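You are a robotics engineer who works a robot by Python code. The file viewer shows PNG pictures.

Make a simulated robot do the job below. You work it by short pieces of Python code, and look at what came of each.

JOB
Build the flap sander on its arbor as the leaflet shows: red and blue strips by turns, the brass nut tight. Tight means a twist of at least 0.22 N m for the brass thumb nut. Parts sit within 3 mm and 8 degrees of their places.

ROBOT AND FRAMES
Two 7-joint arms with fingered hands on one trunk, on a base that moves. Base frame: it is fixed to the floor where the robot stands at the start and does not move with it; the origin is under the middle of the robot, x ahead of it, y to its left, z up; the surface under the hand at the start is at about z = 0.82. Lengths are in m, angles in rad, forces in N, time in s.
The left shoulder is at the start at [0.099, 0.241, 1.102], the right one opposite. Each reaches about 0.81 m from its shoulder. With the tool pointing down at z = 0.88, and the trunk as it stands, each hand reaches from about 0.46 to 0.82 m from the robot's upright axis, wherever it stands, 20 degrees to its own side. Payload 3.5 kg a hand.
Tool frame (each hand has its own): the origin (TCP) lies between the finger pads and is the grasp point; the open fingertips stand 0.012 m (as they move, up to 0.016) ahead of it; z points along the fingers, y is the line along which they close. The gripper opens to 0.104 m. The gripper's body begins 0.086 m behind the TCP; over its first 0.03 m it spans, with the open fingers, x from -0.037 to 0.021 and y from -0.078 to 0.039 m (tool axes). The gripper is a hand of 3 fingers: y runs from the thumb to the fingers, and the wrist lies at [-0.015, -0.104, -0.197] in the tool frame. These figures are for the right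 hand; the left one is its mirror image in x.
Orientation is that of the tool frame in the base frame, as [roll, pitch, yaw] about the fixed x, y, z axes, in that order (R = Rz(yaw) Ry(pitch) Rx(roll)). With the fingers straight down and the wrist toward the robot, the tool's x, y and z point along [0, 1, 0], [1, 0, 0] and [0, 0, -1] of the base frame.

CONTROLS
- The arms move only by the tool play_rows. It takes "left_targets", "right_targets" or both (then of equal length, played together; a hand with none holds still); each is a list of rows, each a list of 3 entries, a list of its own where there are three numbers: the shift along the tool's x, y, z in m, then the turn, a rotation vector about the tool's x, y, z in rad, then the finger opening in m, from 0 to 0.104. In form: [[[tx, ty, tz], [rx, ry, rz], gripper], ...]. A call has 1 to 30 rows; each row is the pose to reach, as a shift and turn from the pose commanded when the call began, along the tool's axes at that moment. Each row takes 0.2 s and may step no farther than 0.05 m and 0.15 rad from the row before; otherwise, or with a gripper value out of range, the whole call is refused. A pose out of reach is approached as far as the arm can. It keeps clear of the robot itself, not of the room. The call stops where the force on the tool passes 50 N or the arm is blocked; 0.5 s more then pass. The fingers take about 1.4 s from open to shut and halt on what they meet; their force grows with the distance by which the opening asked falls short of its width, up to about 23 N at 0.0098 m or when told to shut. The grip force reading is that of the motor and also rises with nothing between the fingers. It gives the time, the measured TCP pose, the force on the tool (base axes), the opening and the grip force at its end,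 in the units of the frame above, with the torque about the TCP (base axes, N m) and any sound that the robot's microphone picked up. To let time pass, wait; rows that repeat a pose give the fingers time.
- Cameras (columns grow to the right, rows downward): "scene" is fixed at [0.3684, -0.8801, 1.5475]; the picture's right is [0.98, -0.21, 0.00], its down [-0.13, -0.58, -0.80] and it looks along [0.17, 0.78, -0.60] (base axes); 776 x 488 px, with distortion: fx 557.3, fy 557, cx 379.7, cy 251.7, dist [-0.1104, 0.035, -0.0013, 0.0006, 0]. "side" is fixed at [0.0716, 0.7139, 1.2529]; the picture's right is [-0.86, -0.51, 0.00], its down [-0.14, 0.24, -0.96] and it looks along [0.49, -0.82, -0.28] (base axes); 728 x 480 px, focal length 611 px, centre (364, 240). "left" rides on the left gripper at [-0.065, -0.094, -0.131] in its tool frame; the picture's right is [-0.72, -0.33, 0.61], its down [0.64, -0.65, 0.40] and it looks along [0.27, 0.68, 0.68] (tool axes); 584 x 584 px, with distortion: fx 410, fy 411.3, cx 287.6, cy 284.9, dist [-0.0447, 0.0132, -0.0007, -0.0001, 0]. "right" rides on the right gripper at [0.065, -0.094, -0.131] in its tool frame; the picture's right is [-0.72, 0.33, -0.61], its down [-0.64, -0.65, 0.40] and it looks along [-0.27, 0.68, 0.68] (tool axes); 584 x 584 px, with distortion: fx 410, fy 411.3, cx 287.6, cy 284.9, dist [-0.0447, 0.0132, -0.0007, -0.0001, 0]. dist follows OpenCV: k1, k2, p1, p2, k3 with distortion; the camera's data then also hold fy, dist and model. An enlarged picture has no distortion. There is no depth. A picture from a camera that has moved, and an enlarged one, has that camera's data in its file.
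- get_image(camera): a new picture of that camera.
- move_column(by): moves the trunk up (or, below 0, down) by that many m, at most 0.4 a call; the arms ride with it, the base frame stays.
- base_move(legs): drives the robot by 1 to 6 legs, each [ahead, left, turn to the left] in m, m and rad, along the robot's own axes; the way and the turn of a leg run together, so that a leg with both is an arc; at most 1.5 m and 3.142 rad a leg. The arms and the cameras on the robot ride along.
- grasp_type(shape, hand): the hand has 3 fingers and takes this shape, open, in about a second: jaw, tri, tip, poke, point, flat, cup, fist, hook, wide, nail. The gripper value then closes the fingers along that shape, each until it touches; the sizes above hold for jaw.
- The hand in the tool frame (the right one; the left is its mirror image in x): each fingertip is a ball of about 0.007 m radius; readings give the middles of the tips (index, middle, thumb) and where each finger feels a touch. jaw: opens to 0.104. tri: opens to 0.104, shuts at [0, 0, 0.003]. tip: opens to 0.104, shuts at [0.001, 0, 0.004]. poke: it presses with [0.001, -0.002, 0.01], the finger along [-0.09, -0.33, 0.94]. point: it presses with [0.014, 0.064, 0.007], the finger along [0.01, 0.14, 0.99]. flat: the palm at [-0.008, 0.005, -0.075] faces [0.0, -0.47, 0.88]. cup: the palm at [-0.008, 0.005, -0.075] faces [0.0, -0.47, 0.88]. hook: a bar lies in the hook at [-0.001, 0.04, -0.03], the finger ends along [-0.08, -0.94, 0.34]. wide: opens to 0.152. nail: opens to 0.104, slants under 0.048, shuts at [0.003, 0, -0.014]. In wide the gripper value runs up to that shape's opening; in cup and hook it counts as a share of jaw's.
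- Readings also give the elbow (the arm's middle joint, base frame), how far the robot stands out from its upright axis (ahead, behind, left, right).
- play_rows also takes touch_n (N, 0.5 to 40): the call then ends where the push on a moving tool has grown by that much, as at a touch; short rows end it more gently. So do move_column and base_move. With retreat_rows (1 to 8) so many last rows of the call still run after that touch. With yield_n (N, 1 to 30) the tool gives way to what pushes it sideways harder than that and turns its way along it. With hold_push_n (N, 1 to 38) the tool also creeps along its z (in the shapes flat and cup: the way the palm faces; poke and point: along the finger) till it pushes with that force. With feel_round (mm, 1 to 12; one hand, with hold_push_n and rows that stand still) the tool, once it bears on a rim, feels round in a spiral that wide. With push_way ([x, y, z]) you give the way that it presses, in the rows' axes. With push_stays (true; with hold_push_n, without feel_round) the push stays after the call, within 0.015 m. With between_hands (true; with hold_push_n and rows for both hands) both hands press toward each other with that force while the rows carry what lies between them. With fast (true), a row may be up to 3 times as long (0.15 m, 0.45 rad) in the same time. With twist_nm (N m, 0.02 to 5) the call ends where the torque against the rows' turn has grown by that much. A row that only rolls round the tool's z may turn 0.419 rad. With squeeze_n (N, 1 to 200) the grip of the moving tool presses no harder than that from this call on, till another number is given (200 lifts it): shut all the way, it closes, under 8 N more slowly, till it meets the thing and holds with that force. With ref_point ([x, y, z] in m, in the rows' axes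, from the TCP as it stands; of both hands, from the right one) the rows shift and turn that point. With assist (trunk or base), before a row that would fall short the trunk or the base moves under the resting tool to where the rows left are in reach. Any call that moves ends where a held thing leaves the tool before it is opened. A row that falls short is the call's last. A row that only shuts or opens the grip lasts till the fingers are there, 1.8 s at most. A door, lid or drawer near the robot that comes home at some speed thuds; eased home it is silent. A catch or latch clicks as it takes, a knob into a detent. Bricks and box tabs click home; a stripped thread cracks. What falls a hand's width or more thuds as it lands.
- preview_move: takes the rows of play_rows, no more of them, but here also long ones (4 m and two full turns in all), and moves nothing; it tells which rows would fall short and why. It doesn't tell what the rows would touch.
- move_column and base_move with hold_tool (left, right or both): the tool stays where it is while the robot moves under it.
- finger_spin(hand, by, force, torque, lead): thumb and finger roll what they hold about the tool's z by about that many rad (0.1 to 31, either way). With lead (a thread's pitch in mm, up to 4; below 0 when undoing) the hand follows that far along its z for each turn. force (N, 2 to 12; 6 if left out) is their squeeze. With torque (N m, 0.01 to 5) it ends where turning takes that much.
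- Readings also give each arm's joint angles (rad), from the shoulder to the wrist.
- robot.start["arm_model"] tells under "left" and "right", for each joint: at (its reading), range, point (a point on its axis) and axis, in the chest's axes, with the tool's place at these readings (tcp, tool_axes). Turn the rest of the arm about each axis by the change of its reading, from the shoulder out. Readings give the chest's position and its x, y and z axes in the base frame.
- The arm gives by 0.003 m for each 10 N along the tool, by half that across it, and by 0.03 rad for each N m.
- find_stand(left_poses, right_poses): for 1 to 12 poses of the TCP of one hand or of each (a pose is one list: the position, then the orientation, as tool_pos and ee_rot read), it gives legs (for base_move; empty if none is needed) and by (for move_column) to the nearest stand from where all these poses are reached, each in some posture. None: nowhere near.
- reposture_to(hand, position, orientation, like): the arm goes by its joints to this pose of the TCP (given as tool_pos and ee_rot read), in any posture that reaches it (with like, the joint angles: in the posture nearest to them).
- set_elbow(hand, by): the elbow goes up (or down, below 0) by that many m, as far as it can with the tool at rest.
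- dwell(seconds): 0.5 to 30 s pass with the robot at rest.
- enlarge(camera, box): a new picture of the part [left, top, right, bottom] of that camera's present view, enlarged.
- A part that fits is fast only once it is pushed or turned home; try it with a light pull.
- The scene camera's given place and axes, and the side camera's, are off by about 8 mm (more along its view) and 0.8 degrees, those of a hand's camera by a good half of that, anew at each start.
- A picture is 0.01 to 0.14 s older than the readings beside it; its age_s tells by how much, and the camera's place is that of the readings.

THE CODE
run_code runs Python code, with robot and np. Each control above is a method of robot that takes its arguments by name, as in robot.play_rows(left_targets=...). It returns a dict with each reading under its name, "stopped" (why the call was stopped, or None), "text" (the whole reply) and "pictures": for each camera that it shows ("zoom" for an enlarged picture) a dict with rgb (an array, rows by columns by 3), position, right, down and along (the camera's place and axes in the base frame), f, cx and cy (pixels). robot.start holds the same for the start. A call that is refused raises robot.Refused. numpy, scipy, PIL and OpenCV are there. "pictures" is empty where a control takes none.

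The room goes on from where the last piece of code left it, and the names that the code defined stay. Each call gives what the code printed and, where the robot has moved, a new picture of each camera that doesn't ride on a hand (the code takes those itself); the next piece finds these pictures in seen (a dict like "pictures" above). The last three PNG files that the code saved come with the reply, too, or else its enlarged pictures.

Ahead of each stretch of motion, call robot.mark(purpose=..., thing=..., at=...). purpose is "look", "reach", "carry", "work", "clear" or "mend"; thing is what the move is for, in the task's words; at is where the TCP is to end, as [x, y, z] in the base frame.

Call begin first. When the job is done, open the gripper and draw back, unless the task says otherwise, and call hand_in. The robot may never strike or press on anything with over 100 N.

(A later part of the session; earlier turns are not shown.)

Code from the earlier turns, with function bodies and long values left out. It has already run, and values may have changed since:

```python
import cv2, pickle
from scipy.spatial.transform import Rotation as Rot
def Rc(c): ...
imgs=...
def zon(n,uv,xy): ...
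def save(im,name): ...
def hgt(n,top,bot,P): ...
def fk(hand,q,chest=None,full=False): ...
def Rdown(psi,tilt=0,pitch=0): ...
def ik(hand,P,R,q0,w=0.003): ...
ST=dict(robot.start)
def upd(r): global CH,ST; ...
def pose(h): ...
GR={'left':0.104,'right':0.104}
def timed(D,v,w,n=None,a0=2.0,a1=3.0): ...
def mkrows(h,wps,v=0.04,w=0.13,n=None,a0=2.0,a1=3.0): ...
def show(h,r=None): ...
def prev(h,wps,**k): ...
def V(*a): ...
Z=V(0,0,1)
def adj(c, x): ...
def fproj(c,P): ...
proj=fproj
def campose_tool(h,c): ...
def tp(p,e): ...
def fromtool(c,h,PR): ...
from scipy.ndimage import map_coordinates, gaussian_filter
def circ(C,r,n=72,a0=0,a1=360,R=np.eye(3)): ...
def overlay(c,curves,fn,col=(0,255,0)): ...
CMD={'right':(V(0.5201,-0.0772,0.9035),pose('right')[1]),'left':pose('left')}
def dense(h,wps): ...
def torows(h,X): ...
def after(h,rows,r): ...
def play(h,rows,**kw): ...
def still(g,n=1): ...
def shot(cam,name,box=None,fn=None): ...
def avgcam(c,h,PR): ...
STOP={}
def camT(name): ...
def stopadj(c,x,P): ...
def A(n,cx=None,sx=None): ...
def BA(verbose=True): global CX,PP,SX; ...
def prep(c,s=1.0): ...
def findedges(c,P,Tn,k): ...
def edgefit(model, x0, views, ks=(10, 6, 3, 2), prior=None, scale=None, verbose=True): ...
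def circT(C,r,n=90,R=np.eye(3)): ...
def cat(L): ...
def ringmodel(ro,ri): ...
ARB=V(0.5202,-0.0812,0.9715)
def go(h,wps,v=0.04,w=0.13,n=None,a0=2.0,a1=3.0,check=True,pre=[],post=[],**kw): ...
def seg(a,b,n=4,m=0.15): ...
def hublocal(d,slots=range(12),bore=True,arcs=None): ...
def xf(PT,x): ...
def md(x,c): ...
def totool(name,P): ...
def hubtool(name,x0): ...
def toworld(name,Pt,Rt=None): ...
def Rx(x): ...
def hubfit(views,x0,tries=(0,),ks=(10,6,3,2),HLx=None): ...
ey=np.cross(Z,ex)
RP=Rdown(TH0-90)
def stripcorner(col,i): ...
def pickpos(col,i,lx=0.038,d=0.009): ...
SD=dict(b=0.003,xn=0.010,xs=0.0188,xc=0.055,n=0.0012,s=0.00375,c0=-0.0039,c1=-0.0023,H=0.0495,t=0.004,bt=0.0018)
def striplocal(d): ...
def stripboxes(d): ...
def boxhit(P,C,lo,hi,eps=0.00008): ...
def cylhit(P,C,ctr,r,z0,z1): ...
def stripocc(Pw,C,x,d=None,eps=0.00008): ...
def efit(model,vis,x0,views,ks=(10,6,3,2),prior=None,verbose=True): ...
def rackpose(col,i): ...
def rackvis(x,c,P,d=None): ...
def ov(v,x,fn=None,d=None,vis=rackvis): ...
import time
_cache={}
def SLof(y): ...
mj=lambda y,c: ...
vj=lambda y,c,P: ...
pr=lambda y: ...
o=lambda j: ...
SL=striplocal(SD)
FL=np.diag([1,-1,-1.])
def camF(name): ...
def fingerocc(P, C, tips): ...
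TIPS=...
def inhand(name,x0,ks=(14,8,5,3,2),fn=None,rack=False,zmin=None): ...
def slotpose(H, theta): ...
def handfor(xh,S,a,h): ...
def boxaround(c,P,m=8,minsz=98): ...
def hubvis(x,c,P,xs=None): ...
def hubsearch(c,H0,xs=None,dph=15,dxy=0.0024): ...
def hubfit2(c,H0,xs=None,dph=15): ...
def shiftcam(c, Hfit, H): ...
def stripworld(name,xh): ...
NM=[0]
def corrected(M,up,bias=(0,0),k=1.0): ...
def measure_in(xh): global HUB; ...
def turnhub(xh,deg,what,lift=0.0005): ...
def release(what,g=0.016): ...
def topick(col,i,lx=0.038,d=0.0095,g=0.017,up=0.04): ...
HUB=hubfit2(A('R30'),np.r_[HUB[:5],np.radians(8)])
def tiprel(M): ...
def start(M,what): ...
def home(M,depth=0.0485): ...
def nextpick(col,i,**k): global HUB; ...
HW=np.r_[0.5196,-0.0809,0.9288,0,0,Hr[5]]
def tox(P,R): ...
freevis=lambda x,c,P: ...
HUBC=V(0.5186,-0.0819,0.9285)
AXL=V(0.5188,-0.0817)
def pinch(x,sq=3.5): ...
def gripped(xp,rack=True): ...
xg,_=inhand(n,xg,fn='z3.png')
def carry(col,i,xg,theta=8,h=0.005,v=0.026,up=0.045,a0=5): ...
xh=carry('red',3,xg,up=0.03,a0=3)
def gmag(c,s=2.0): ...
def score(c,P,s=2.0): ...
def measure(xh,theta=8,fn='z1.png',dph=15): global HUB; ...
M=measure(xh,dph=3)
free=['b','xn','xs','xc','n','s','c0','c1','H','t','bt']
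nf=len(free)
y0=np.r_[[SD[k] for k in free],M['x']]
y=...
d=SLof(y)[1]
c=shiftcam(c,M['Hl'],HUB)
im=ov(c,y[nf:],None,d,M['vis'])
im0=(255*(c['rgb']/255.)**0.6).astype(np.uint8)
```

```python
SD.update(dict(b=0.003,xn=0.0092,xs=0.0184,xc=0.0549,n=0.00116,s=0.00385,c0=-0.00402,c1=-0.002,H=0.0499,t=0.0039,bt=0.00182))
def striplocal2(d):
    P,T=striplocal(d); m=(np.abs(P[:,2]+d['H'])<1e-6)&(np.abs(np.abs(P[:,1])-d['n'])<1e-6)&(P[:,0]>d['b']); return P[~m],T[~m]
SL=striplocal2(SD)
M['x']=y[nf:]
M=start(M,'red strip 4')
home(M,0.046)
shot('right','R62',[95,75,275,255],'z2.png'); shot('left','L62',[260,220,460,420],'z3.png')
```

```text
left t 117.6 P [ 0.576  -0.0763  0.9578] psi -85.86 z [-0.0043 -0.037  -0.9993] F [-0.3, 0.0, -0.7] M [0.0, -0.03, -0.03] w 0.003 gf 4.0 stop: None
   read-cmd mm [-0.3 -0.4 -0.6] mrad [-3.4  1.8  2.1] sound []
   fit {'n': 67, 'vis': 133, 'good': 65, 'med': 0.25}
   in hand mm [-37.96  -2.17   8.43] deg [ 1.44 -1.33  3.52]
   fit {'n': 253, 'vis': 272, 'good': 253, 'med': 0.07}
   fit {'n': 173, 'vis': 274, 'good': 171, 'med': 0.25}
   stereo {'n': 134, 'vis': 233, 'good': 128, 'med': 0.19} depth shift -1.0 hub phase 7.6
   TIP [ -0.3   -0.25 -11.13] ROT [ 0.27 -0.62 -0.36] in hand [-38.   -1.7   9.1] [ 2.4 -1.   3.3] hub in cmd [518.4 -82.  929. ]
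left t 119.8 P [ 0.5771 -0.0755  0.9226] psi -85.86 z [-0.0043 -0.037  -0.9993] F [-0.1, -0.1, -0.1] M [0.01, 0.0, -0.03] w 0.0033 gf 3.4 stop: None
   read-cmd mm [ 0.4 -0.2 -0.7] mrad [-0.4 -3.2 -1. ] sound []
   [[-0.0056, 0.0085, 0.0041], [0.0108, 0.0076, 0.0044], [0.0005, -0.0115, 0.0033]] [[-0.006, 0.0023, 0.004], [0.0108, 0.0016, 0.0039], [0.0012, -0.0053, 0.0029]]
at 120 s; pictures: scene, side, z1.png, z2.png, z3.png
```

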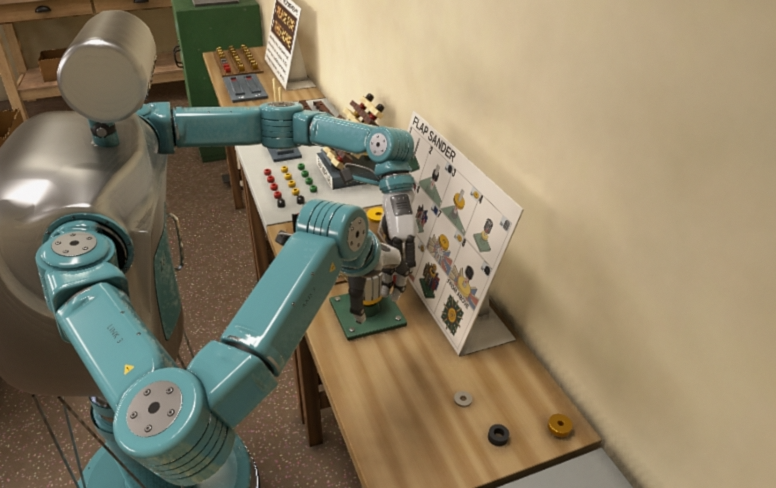

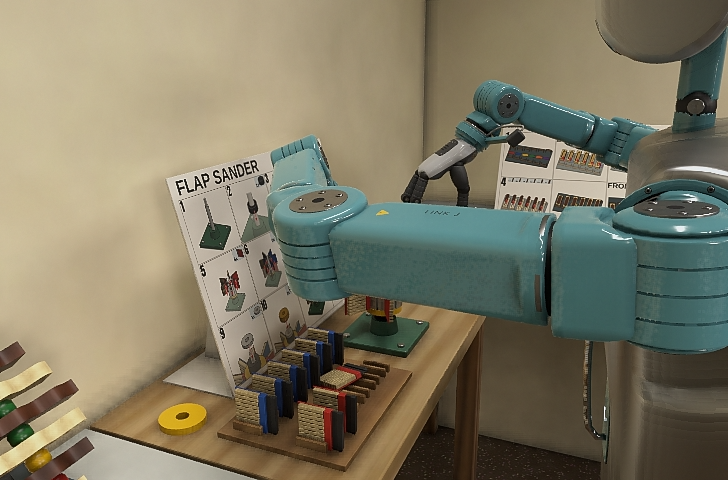

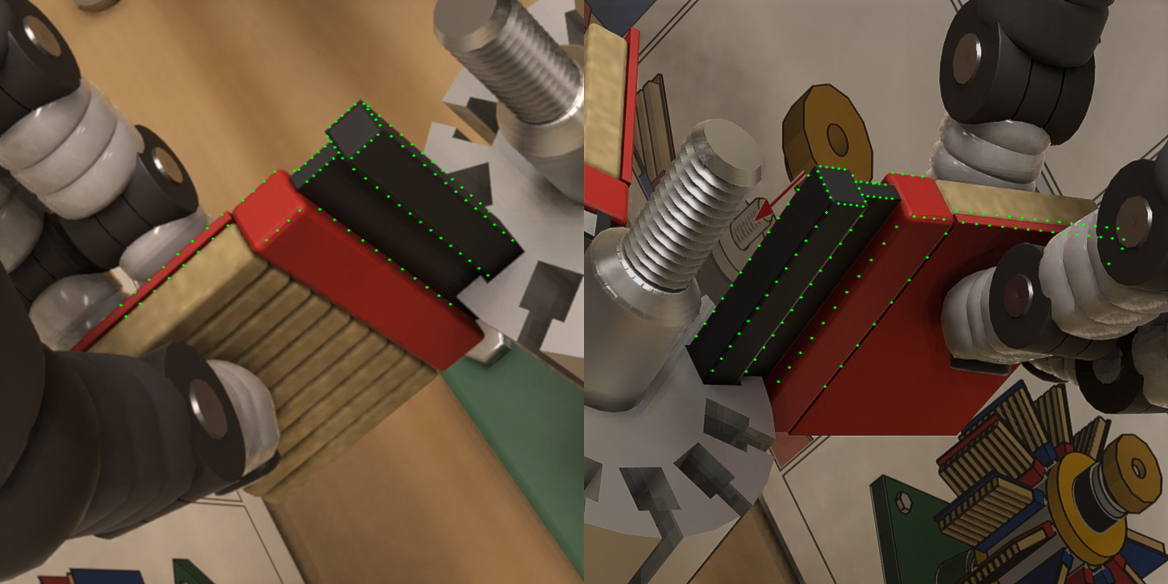

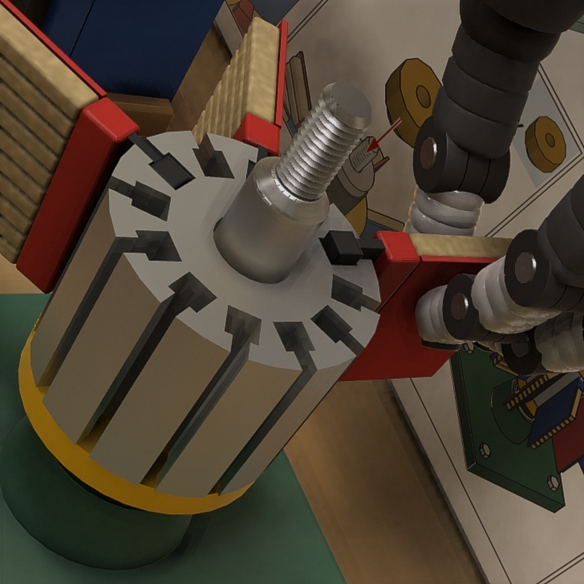

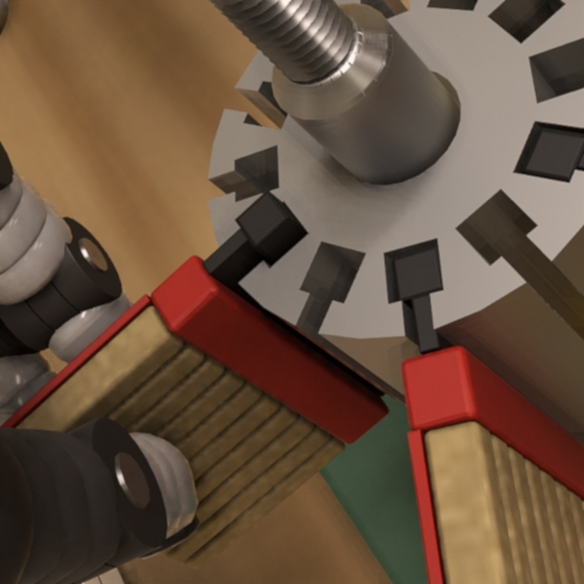

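```python
def turnhub(deg,what,g=0.011,lift=0.0):
    P,R=CMD['left']; ax=V(AXL[0],AXL[1],0)
    N=int(np.ceil(abs(deg)/7.0))+2; tt=np.arange(N)+.5; vel=np.minimum(1,np.minimum(tt/2,(N-tt)/2.5)); u=np.cumsum(vel)/vel.sum()
    rows=[]
    for f in u:
        Q=Rot.from_rotvec([0,0,np.radians(deg)*f]).as_matrix(); p=ax+Q@(P-ax)+lift*Z*min(1,3*f)
        rows.append([(R.T@(p-P)).tolist(),Rot.from_matrix(R.T@Q@R).as_rotvec().tolist(),g])
    t=robot.preview_move(left_targets=rows)['text']; assert 'every row is in reach' in t,t
    robot.mark(purpose='work',thing=what,at=p.tolist())
    r=play('left',rows); print('  ',ST['left_fingertips'],ST.get('left_touch')); return r
play('left',still(0.011)); print('  ',ST['left_fingertips'],ST.get('left_touch'))
shot('right','R63',[95,75,275,255],'z2.png'); shot('left','L63',[260,220,460,420],'z3.png')
```

```text
left t 120.7 P [ 0.5772 -0.0753  0.923 ] psi -85.91 z [-0.0053 -0.0381 -0.9993] F [0.6, -0.1, 0.0] M [0.02, -0.01, -0.01] w 0.0088 gf 0.0 stop: None
   read-cmd mm [ 0.5  0.  -0.3] mrad [-1.4 -2.3 -2. ] sound []
   [[-0.006, 0.0117, 0.0034], [0.0117, 0.0122, 0.0048], [0.0009, -0.0133, 0.0029]] None
at 121 s; pictures: scene, side, z2.png, z3.png
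```

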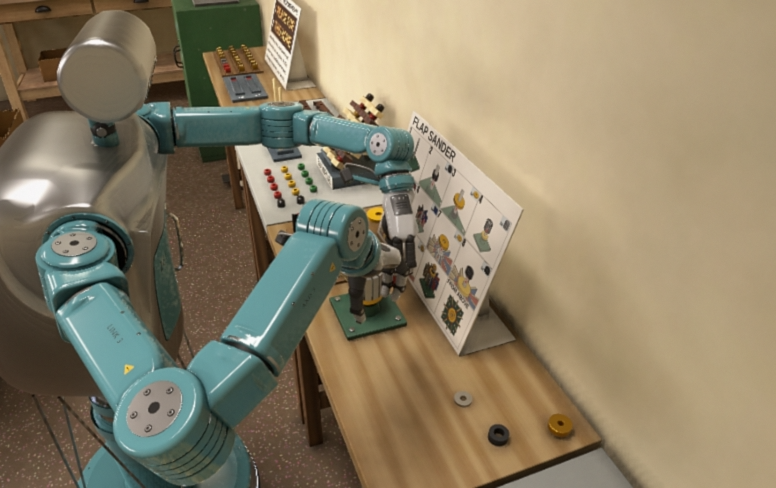

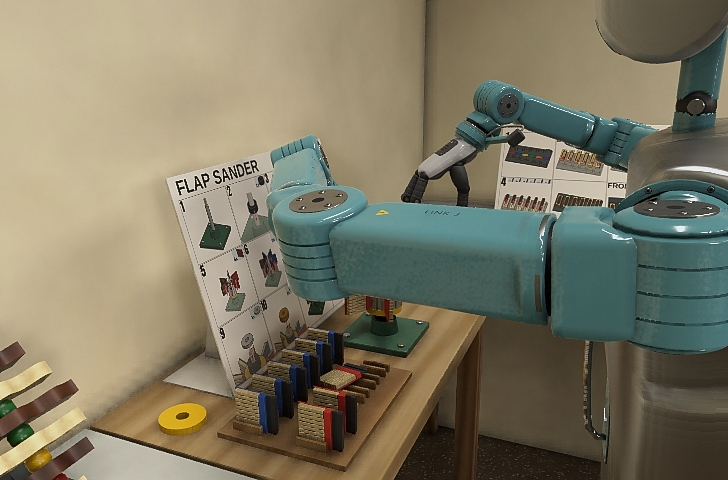

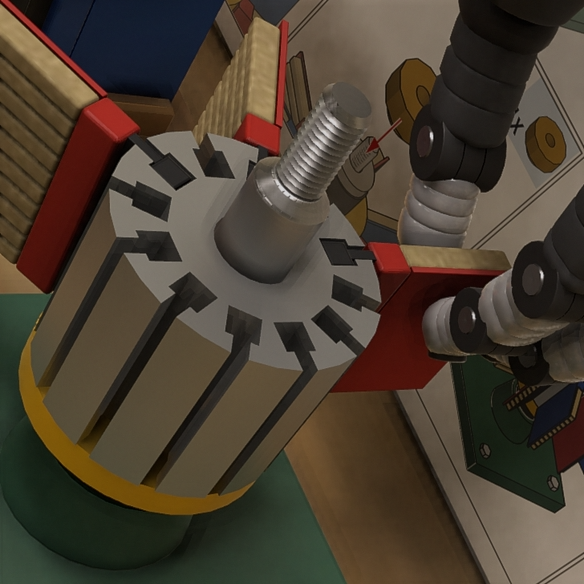

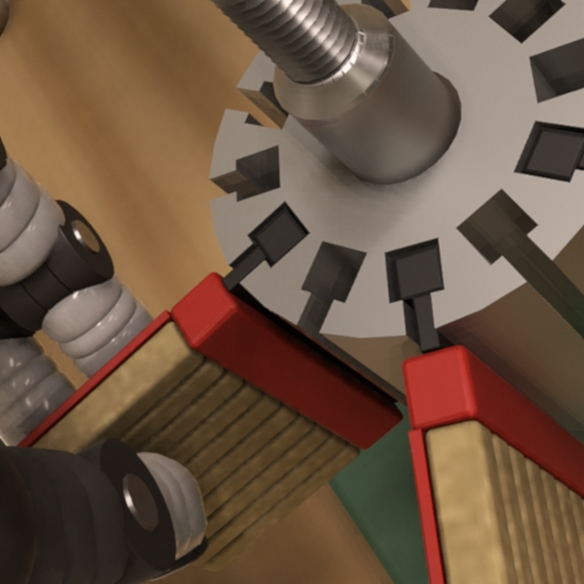

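```python
def topick(col,i,lx=0.038,d=0.0135,g=0.017,up=0.045):
    T=pickpos(col,i,lx,d)-0.0000*ey+V(-0.0003,0,0.0006); P,R=CMD['left']
    robot.mark(purpose='reach',thing='%s strip %d'%(col,i+1),at=T.tolist())
    mid=(P+T)/2; mid[2]=0.968
    Rm=Rot.from_rotvec(0.6*Rot.from_matrix(RP@R.T).as_rotvec()).as_matrix()@R
    go('left',[(P+up*Z,R,GR['left']),(mid,Rm,g),(T+0.065*Z,RP),(T+0.028*Z,RP),(T,RP)],v=0.03,a0=2,a1=5)
    print('  ',ST['left_fingertips'],ST.get('left_touch'))
def rackfit(name,x0,fn=None):
    # strip standing in the rack: height and tilt are known, so search only sideways
    c=camF(name)
    vis=lambda x,c,P:~stripocc(P,c['position'],x)&~fingerocc(P,c['position'],TIPS)&rackvis(x,c,P)
    P=xf(SL,x0)[0]; P=P[vis(x0,c,P)]; g=np.arange(-0.004,0.0041,0.00025)
    sc=[(score(c,P+V(a,b,0),2.5),a,b) for a in g[4:-4] for b in g]; _,a,b=max(sc); x1=x0+np.r_[a,b,0,0,0,0]
    x=efit(lambda x,c:xf(SL,x),vis,x1,[c],ks=(8,5,3,2),prior=lambda y:np.r_[(y[:2]-x1[:2])/0.002,(y[2]-x1[2])/0.0004,(y[3:]-x1[3:])/0.02])
    print('   in hand mm',np.round(x[:3]*1000,2),'deg',np.round(np.degrees(x[3:]),2)); return x,ov(c,x,fn,None,vis)
def nextpick(col,i,lx=0.038,d=0.0135,ph=8):
    global HUB
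    topick(col,i,lx,d)
    NM[0]+=1; n='P%d'%NM[0]
    shot('left',n+'l',[230,250,430,450]); shot('right',n+'r',[105,85,245,225]); STOP[n+'r']=('r',67.3); shot('right',n+'w',[30,10,330,310]); STOP[n+'w']=('r',67.3)
    x,im=rackfit(n+'l',np.r_[-lx,0.0005,0.8787-pose('left')[0][2]*0.5-CMD['left'][0][2]*0.5+0.0001,0,0,0])
    H=hubfit2(A(n+'r'),np.r_[0.5202,-0.0812,0.9287,0,0,np.radians(ph)]); HUB=np.r_[HW[:3],0,0,H[5]]; print('   hub',H[:3],np.degrees(HUB[5]))
    save(np.hstack([im,imgs[n+'w'][1]['rgb']]),'z2.png'); return x
turnhub(74.5-np.degrees(HUB[5]),'hub turned to the next slot')
x=nextpick('red',4)
```

```text
left t 123.4 P [ 0.5367 -0.025   0.9219] psi -18.77 z [ 0.0333 -0.0187 -0.9993] F [1.1, 0.5, -0.3] M [0.01, 0.02, -0.02] w 0.0106 gf 0.1 stop: None
   read-cmd mm [ 1.   0.9 -1.4] mrad [ 2.5 -2.5  2.3] sound []
   [[-0.0063, 0.0125, 0.0038], [0.0126, 0.0124, 0.0042], [0.0003, -0.0145, 0.0029]] None
left t 126.9 P [0.4501 0.186  0.8675] psi -81.69 z [ 0.0005 -0.0036 -1.    ] F [-0.5, 0.4, 0.2] M [0.02, -0.01, 0.0] w 0.0148 gf 0.1 stop: None
   read-cmd mm [ 0.5  0.1 -1.8] mrad [-3.6 -0.5  1. ] sound []
   [[-0.0054, 0.0147, 0.0047], [0.0109, 0.0147, 0.0037], [-0.0003, -0.0161, 0.0031]] None
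   fit {'n': 74, 'vis': 131, 'good': 72, 'med': 0.14}
   in hand mm [-37.5    2.07  10.42] deg [-0.15 -0.18  0.3 ]
   fit {'n': 264, 'vis': 302, 'good': 264, 'med': 0.1}
   hub [ 0.521  -0.0812  0.9284] 7.914448426334561
at 127 s; pictures: scene, side, z2.png
```

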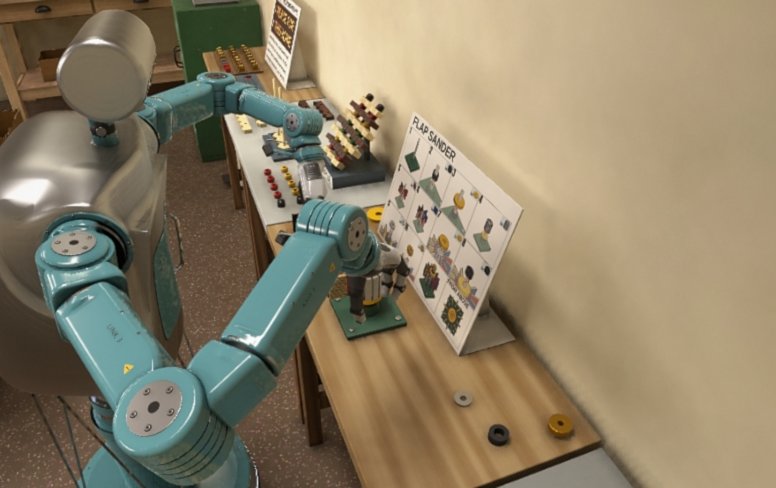

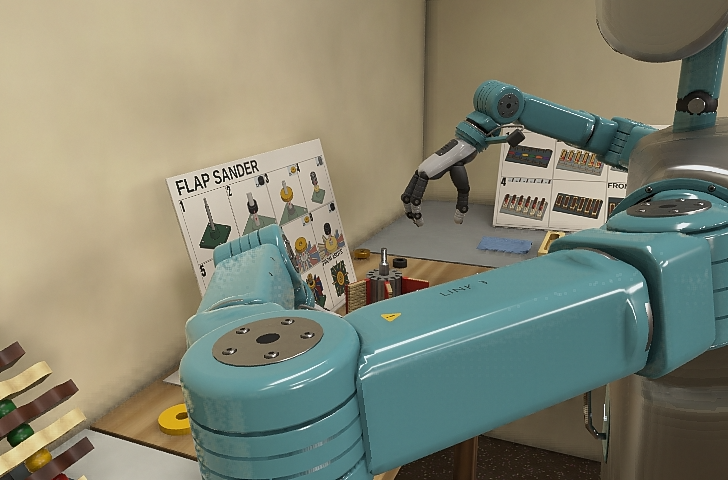

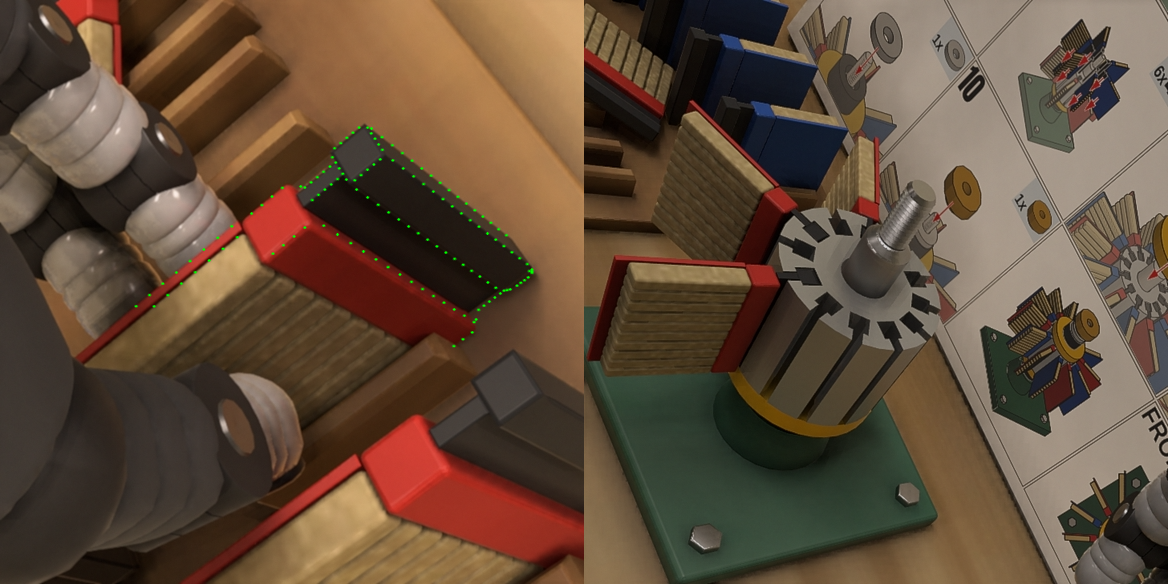

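```python
def pinch(x,sq=3.5):
    dy=np.clip(x[1]+0.038*x[5]-0.0003,-0.0025,0.0025)
    play('left',[[[0,-dy,0],[0,0,0],0.0]]*3,squeeze_n=sq); print('  ',ST['left_fingertips'],ST.get('left_touch'))
    if ST['left_gripper_force']<0.6*sq: play('left',still(0.0,2)); print('  ',ST['left_fingertips'],ST.get('left_touch'))
    assert ST['left_gripper_force']>0.5*sq, 'no grip'
    t=ST.get('left_touch'); assert t and t[2] is not None and (t[0] is not None or t[1] is not None)
    x0=x.copy(); x0[1]=-0.0015; x0[3:]=np.radians([0.5,0,2.5])
    NM[0]+=1; n='G%d'%NM[0]; shot('left',n,[230,250,430,450]); xg,_=rackfit(n,x0,'z3.png')
    xg[2]-=0.0002; xg[3:]=0.6*xg[3:]+0.4*np.radians([1.3,-0.7,3.3]); return xg
xg=pinch(x); xh=carry('red',4,xg)
M=measure(xh,dph=3)
```

```text
left t 127.8 P [0.4491 0.1884 0.8686] psi -81.69 z [ 0.0005 -0.0036 -1.    ] F [0.7, 0.0, 0.3] M [0.01, 0.0, 0.01] w 0.0028 gf 3.6 stop: None
   read-cmd mm [-0.2  0.6 -0.7] mrad [-3.6 -0.5  1. ] sound []
   [[-0.0066, 0.0081, 0.0055], [0.0119, 0.0099, 0.004], [0.0001, -0.0115, 0.0028]] [[-0.0066, 0.0031, 0.0048], [0.0108, 0.0025, 0.0042], [-0.0001, -0.0047, 0.0033]]
   fit {'n': 64, 'vis': 131, 'good': 61, 'med': 0.26}
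   in hand mm [-37.84   2.89  10.44] deg [-1.2   0.66 -0.88]
left t 132.3 P [ 0.5775 -0.0758  0.9712] psi -82.78 z [ 0.0045  0.0042 -1.    ] F [0.2, -0.3, 0.1] M [0.01, 0.03, 0.02] w 0.0014 gf 4.0 stop: None
   read-cmd mm [ 0.1  1.3 -2.3] mrad [ 0.5 -3.   1.7] sound []
   [[-0.0066, 0.0081, 0.0055], [0.0113, 0.0108, 0.0039], [0.0001, -0.0105, 0.0042]] [[-0.0064, 0.003, 0.0047], [0.0114, 0.0048, 0.0042], [0.0002, -0.0047, 0.0041]]
   fit {'n': 31, 'vis': 131, 'good': 29, 'med': 0.08}
   in hand mm [-38.67   2.49   9.12] deg [ 2.02 -2.24  4.33]
   fit {'n': 260, 'vis': 291, 'good': 259, 'med': 0.08}
   fit {'n': 185, 'vis': 291, 'good': 185, 'med': 0.25}
   stereo {'n': 58, 'vis': 270, 'good': 50, 'med': 0.41} depth shift 5.8 hub phase 7.92
   TIP [ 4.1  -1.08 -1.94] ROT [ 2.34 -3.18  3.71] in hand [-37.4  -0.6   4.4] [ 2.3 -2.8  4.7] hub in cmd [517.6 -82.2 929.9]
at 132 s; pictures: scene, side, z3.png, z1.png
```

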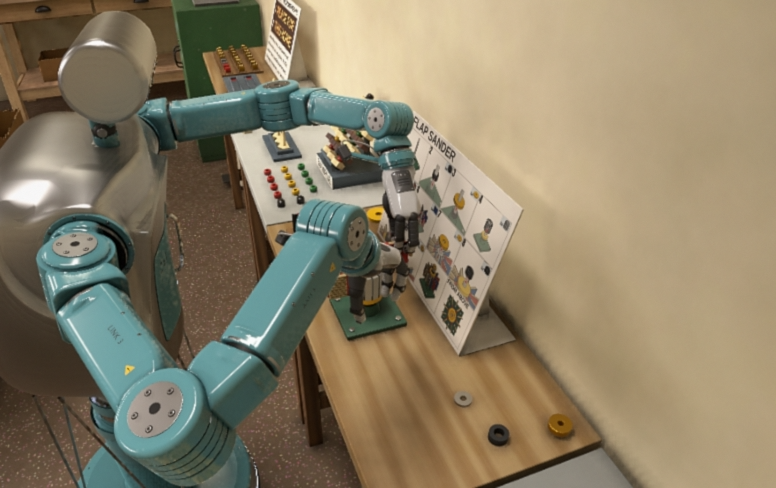

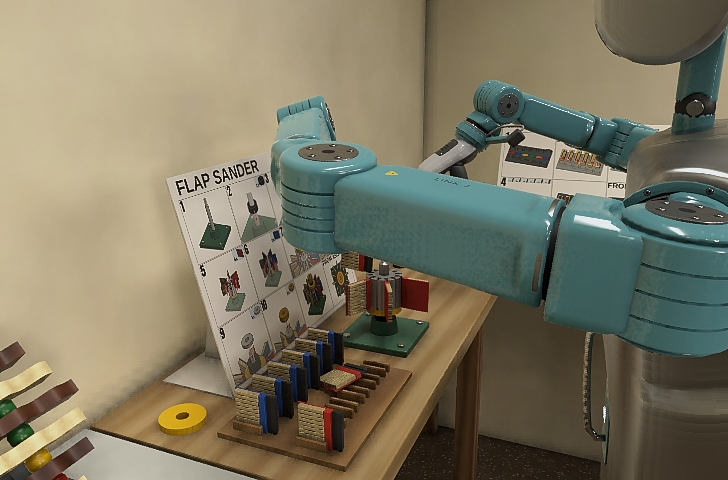

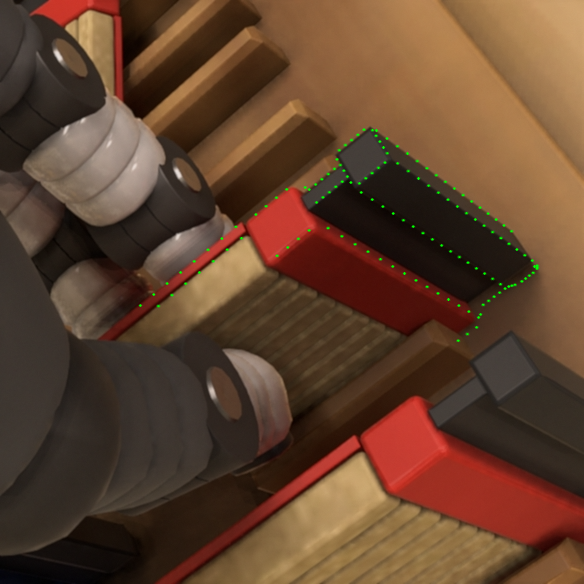

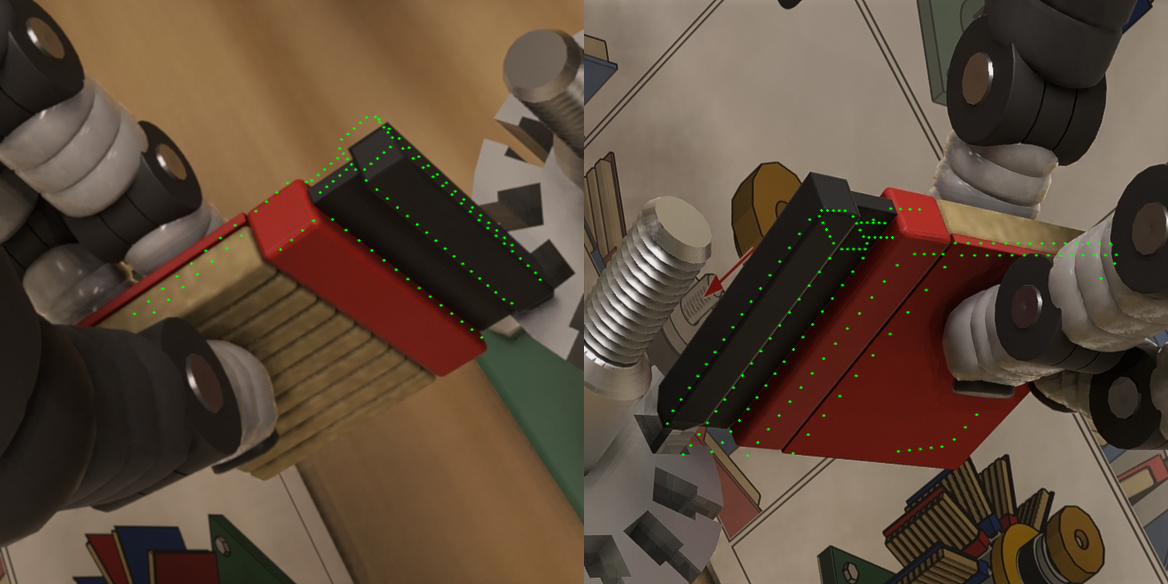

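```python
def facepts():
    b,xn,xs,xc,n,s,c0,H=[SD[k] for k in('b','xn','xs','xc','n','s','c0','H')]; L=[]
    zs=np.linspace(-0.002,-H+0.005,9); e=0.0007
    for z in zs:
        for sg in(-1,1):
            L+=[(-b+e,sg*b,z,0),(b-e,sg*b,z,0),(xn+e,sg*s,z,1),(xs-e,sg*s,z,1),(xn-0.002,sg*n,z,0)]
        L+=[(-b,-b+e,z,0),(-b,b-e,z,0),(xc-e,c0,z,1),(0.03,c0,z,1)]
    for x_ in np.linspace(xs+0.002,xc-0.002,6): L+=[(x_,c0,-e,1),(x_,c0,-H+e,1)]
    for a in(-1,1):
        for c in(-1,1): L+=[(a*(b-e),c*(b-e),0,0),((xn+xs)/2+a*0.0035,c*(s-e),0,1)]
    L=np.array(L); return L[:,:3],L[:,3].astype(int)
FP,FC=facepts()
def classmaps(c,s):
    if ('_cm',s) not in c:
        im=cv2.GaussianBlur(c['rgb'],(0,0),1.2).astype(np.float32); r,g,b=im[...,0],im[...,1],im[...,2]
        col=((r>2.1*g)&(r>35))|((b>1.25*r)&(b>30)); dark=(im.max(-1)<78)&(r<1.45*b+8)&~col
        c[('_cm',s)]=[gaussian_filter(m.astype(np.float32),s) for m in(dark,col)]
    return c[('_cm',s)]
def batchR(r): return (Rot.from_rotvec(np.c_[r[:,0],r[:,1],0*r[:,0]])*Rot.from_rotvec(np.c_[0*r[:,0],0*r[:,0],r[:,2]])).as_matrix()
def searchstrip(xh0,Pt,Rt,views,vis,rng=np.random.default_rng(0)):
    G=np.r_[-xh0[0],0,-xh0[2]-0.0035]   # grip point in the strip's frame
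    x0=tox(Pt+Rt@xh0[:3],Rt@Rx(xh0)); E=xf(SL,x0)[0]; Fw=xf((FP,FP),x0)[0]
    sets=[]
    for c in views:
        m=vis(x0,c,E); f=vis(x0,c,Fw); sets.append((SL[0][m],FP[f],FC[f]))
    def ev(Y,s):
        R=batchR(Y[:,3:]); p=Y[:,:3]+V(0,0,-0.0035)-R@G; Rw=Rt@R; pw=Pt+p@Rt.T; tot=0
        for c,(Ep,Fp,Fc) in zip(views,sets):
            def smp(L,img):
                uv=proj(c,(np.einsum('nij,kj->nki',Rw,L)+pw[:,None]).reshape(-1,3)); H,W=img.shape
                return img[np.clip(uv[:,1].round().astype(int),0,H-1),np.clip(uv[:,0].round().astype(int),0,W-1)].reshape(len(Y),-1)
            cm=classmaps(c,s)
            tot=tot+smp(Ep,gmag(c,s)).mean(1)/0.02+smp(Fp[Fc==0],cm[0]).mean(1)+smp(Fp[Fc==1],cm[1]).mean(1)
        return tot,pw,Rw
    mu=np.r_[0,0.0005,0,0,0,0.01]; sd=np.r_[0.0015,0.001,0.0018,0.04,0.05,0.08]; Y=mu+sd*rng.standard_normal((2500,6))
    for it,s in enumerate((5.0,5.0,3.0,3.0,3.0,2.0,2.0,2.0)):
        sc,pw,Rw=ev(Y,s); o=np.argsort(-sc)[:60]; best=(pw[o[0]],Rw[o[0]]); El=Y[o]
        Y=np.vstack([El,rng.multivariate_normal(El.mean(0),np.cov(El.T)*1.5+np.diag((sd*0.04)**2),900)])
    return tox(*best)
def measure(xh,theta=8,fn='z1.png',dph=15):
    global HUB
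    NM[0]+=1; n='M%d'%NM[0]
    shot('left',n+'l'); shot('right',n+'r'); STOP[n+'r']=('r',67.3)
    xs=stripworld(n+'l',xh); HP=circ(HUB[:3],0.029,24); SP=xf(SL,xs)[0]
    for cam,k in(('left','l'),('right','r')):
        c=A(n+k); shot(cam,n+k+'h',boxaround(c,HP,10)); shot(cam,n+k+'s',boxaround(c,SP,14))
        if k=='r': STOP[n+'rh']=STOP[n+'rs']=('r',67.3)
    Hr=hubfit2(A(n+'rh'),HUB,xs,dph); qr=efit.q; Hl=hubfit2(A(n+'lh'),Hr,xs,3); ql=efit.q
    assert qr['good']>0.6*qr['vis'] and ql['good']>0.4*ql['vis'],'hub fit'
    HUB=np.r_[HW[:3],0,0,Hr[5]]
    cl=shiftcam(A(n+'ls'),Hl,HUB); cr=shiftcam(A(n+'rs'),Hr,HUB)
    cf=camF(n+'ls'); Rt=Rc(cl).T@Rc(cf); Pt=cl['position']-Rt@cf['position']
    def vis(x,c,P):
        C=c['position']; m=~stripocc(P,C,x)&~fingerocc((P-Pt)@Rt,(C-Pt)@Rt,TIPS)&~cylhit(P,C,ARB,0.0083,0.92,0.947)&~cylhit(P,C,ARB,0.0053,0.94,0.9725)
        return m&(P[:,2]>HUB[2]+0.0003)
    best=None
    for tr in range(3):
        x0=searchstrip(xh,Pt,Rt,[cl,cr],vis) if tr!=1 else tox(Pt+Rt@xh[:3],Rt@Rx(xh))
        x=efit(lambda x,c:xf(SL,x),vis,x0,[cl,cr],ks=(8,5,3,2),prior=lambda y:np.r_[(y[:3]-x0[:3])/0.002,(y[3:]-x0[3:])/0.03],verbose=False)
        if best is None or efit.q['good']>best[1]['good']: best=(x,efit.q)
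        if efit.q['good']>0.47*efit.q['vis']: break
    x,q=best; print('   stereo',q,'tries',tr+1,'hub phase',round(np.degrees(HUB[5]),2))
    xh3=tox(Rt.T@(x[:3]-Pt),Rt.T@Rx(x)); a,S=slotpose(HUB,theta)
    Mm=dict(x=x,xh=xh3,a=a,S=S,Pt=Pt,Rt=Rt@FL,Hl=Hl,n=n,cl=cl,cr=cr,vis=vis,q=q,ok=q['good']>0.4*q['vis'])
    t,r=tiprel(Mm); print('   TIP',np.round(t,2),'ROT',np.round(r,2),'in hand',np.round(xh3[:3]*1000,1),np.round(np.degrees(xh3[3:]),1),'hub in cmd',np.round(1000*(HUB[:3]-(Pt-CMD['left'][0])),1))
    if fn: save(np.hstack([ov(cl,x,None,None,vis),ov(cr,x,None,None,vis)]),fn)
    return Mm
t0=time.time(); M=measure(xh,dph=3); print(time.time()-t0)
```

```text
fit {'n': 257, 'vis': 290, 'good': 257, 'med': 0.07}
   fit {'n': 169, 'vis': 291, 'good': 168, 'med': 0.29}
   stereo {'n': 155, 'vis': 302, 'good': 151, 'med': 0.22} tries 1 hub phase 7.92
   TIP [2.79 2.46 0.19] ROT [ 2.37 -2.35 -5.96] in hand [-38.2   3.1   6.5] [ 2.1 -2.2 -5.1] hub in cmd [517.6 -82.2 929.9]
9.078269720077515
at 132 s; pictures: z1.png
```

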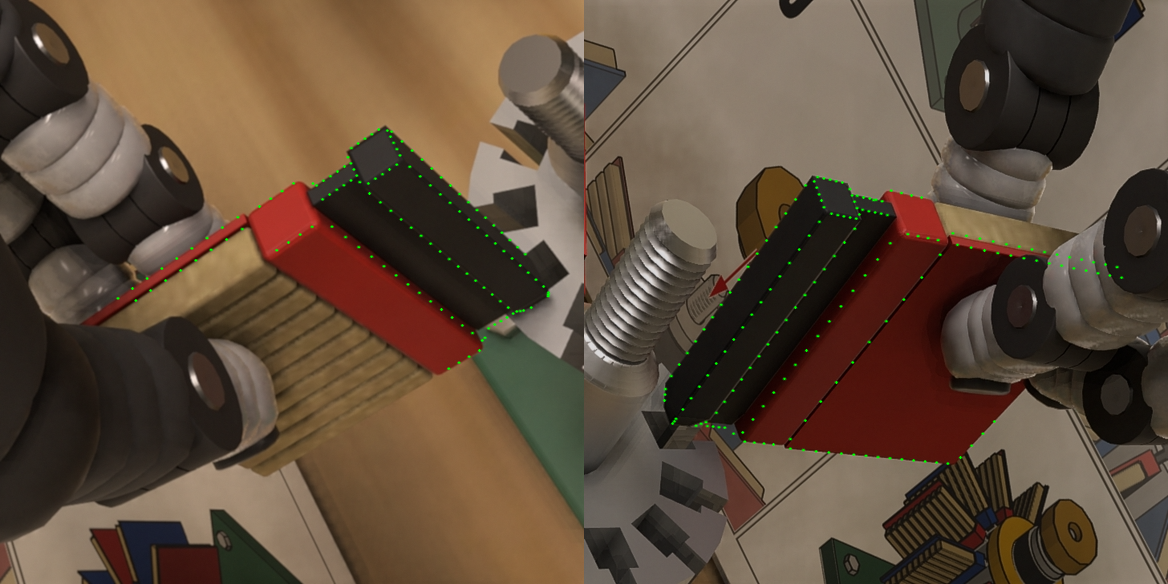

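```python
T,R=corrected(M,0.0035,k=1.0); print(T-CMD['left'][0])
P,Rp=CMD['left']
go('left',[(P+0.003*Z,Rp),(T,R)],n=4,a0=0.5,a1=2,check=False)
M=measure(M['xh'],dph=3)
```

```text
[-0.0012  0.003   0.0019]
left t 133.4 P [ 0.5757 -0.0737  0.9733] psi -76.86 z [-0.0304 -0.0415 -0.9987] F [0.1, 0.1, 0.4] M [-0.08, 0.0, -0.03] w 0.0014 gf 3.8 stop: None
   read-cmd mm [-0.5  0.4 -2.1] mrad [ 3.  -0.8  0.4] sound []
   fit {'n': 262, 'vis': 283, 'good': 262, 'med': 0.07}
   fit {'n': 166, 'vis': 281, 'good': 166, 'med': 0.27}
   stereo {'n': 169, 'vis': 315, 'good': 161, 'med': 0.19} tries 1 hub phase 7.92
   TIP [-0.5   0.4   3.94] ROT [ 0.34 -1.48 -0.05] in hand [-38.6   3.2   5.5] [ 2.1 -3.8 -5.1] hub in cmd [519.  -82.1 928.5]
at 133 s; pictures: scene, side, z1.png
```

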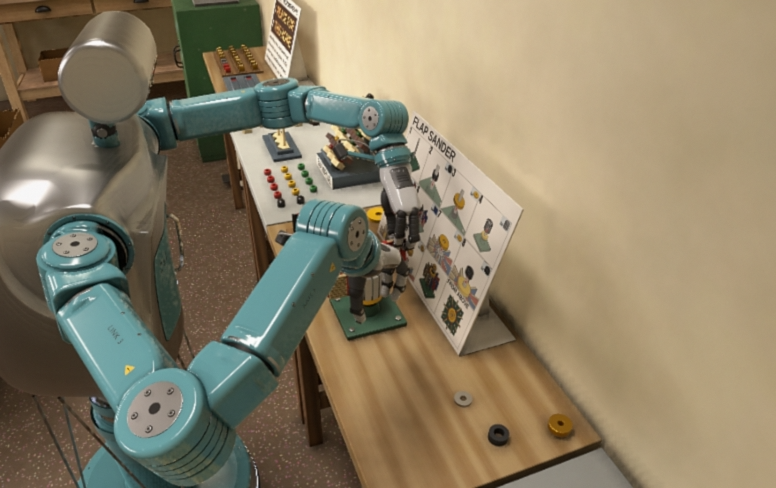

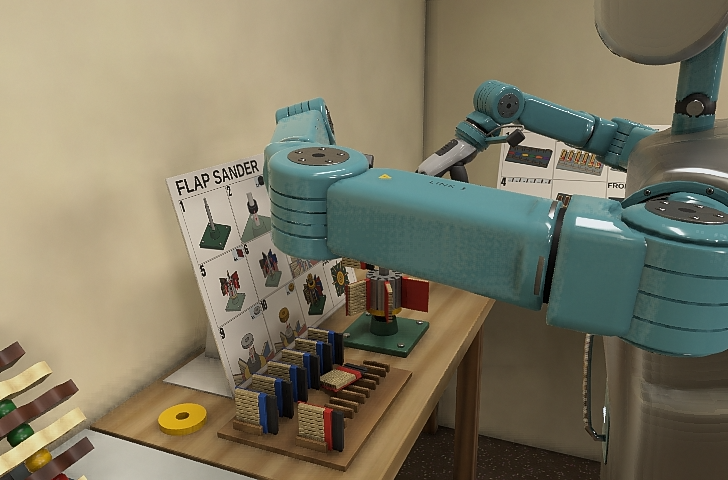

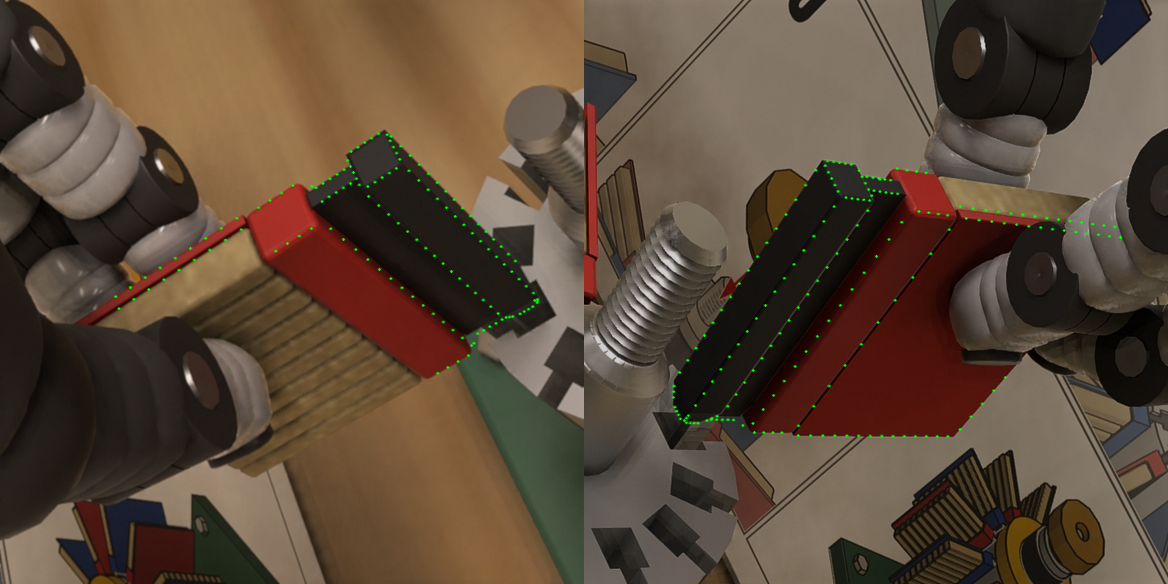

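```python
def finish(M,what,turn=74.5,depth=0.0465,g=0.011):
    assert M['ok']
    M=start(M,what); assert M['ok']
    home(M,depth)
    play('left',still(g)); print('  ',ST['left_fingertips'],ST.get('left_touch'))
    shot('left','F%d'%NM[0],[260,220,460,420],'z3.png')
    if turn: turnhub(turn-np.degrees(HUB[5]),'hub turned to the next slot',g=g)
    return M
M=finish(M,'red strip 5')
def topick(col,i,lx=0.038,d=0.0135,g=0.017,up=0.045):
    T=pickpos(col,i,lx,d)+0.001*ey+V(-0.0003,0,0.0006); P,R=CMD['left']
    robot.mark(purpose='reach',thing='%s strip %d'%(col,i+1),at=T.tolist())
    mid=(P+T)/2; mid[2]=0.968
    Rm=Rot.from_rotvec(0.6*Rot.from_matrix(RP@R.T).as_rotvec()).as_matrix()@R
    go('left',[(P+up*Z,R,GR['left']),(mid,Rm,g),(T+0.065*Z,RP),(T+0.028*Z,RP),(T,RP)],v=0.03,a0=2,a1=5)
    print('  ',ST['left_fingertips'],ST.get('left_touch'))
x=nextpick('red',5,lx=0.036,d=0.015)
```

```text
left t 134.7 P [ 0.5782 -0.0743  0.9592] psi -76.98 z [-0.0514 -0.0483 -0.9975] F [-0.7, -0.2, -1.2] M [-0.02, 0.01, 0.02] w 0.0014 gf 3.5 stop: None
   read-cmd mm [ 0.6 -0.2 -1. ] mrad [ 3.7  0.3 -3.3] sound []
   fit {'n': 241, 'vis': 274, 'good': 240, 'med': 0.07}
   fit {'n': 180, 'vis': 284, 'good': 179, 'med': 0.23}
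   stereo {'n': 126, 'vis': 240, 'good': 124, 'med': 0.17} tries 1 hub phase 7.89
   TIP [  0.19  -0.3  -10.94] ROT [ 0.11  0.05 -0.09] in hand [-38.5   3.3   5.8] [ 2.2 -3.5 -5.1] hub in cmd [518.5 -81.7 929.2]
left t 136.7 P [ 0.5776 -0.072   0.9237] psi -76.81 z [-0.0499 -0.0502 -0.9975] F [-0.3, 0.2, 0.8] M [-0.04, -0.01, 0.01] w 0.0014 gf 3.4 stop: None
   read-cmd mm [ 0.3  1.7 -1. ] mrad [ 2.9 -0.6 -1. ] sound []
   [[-0.0066, 0.0081, 0.0055], [0.0113, 0.0108, 0.0039], [0.0001, -0.0105, 0.0042]] [[-0.0061, 0.0026, 0.0045], [0.0107, 0.0047, 0.0041], [0.0002, -0.0044, 0.0028]]
left t 138.1 P [ 0.5777 -0.0722  0.924 ] psi -76.81 z [-0.0499 -0.0502 -0.9975] F [0.3, -0.5, 0.5] M [0.01, 0.0, 0.0] w 0.0113 gf 0.0 stop: None
   read-cmd mm [ 0.4  1.5 -0.7] mrad [ 2.9 -0.6 -1. ] sound []
   [[-0.0059, 0.0127, 0.0053], [0.0108, 0.013, 0.0037], [0.0004, -0.0137, 0.0032]] None
left t 141.0 P [ 0.5347 -0.024   0.9243] psi -9.88 z [ 0.0259 -0.0695 -0.9972] F [-0.2, -0.6, -0.6] M [0.02, -0.03, -0.03] w 0.011 gf 0.1 stop: None
   read-cmd mm [-0.   0.8 -0.4] mrad [-2.3  3.1  4.4] sound []
   [[-0.0058, 0.0127, 0.0049], [0.0108, 0.013, 0.0037], [-0.0003, -0.0134, 0.003]] None
left t 144.7 P [0.4422 0.2245 0.8656] psi -81.81 z [-0.004  0.    -1.   ] F [-0.2, -0.2, 0.5] M [-0.02, 0.01, 0.0] w 0.016 gf 0.2 stop: None
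   read-cmd mm [-0.   1.5 -2.2] mrad [ 0.  4. -1.] sound []
   [[-0.0063, 0.0151, 0.004], [0.0107, 0.0158, 0.0036], [0.0004, -0.0163, 0.0029]] None
   fit {'n': 71, 'vis': 131, 'good': 69, 'med': 0.23}
   in hand mm [-36.37   0.29  12.23] deg [-0.24 -0.29  0.48]
   fit {'n': 268, 'vis': 304, 'good': 267, 'med': 0.1}
   hub [ 0.5211 -0.0812  0.9283] 10.524280099487973
at 145 s; pictures: scene, side, z1.png, z3.png, z2.png
```

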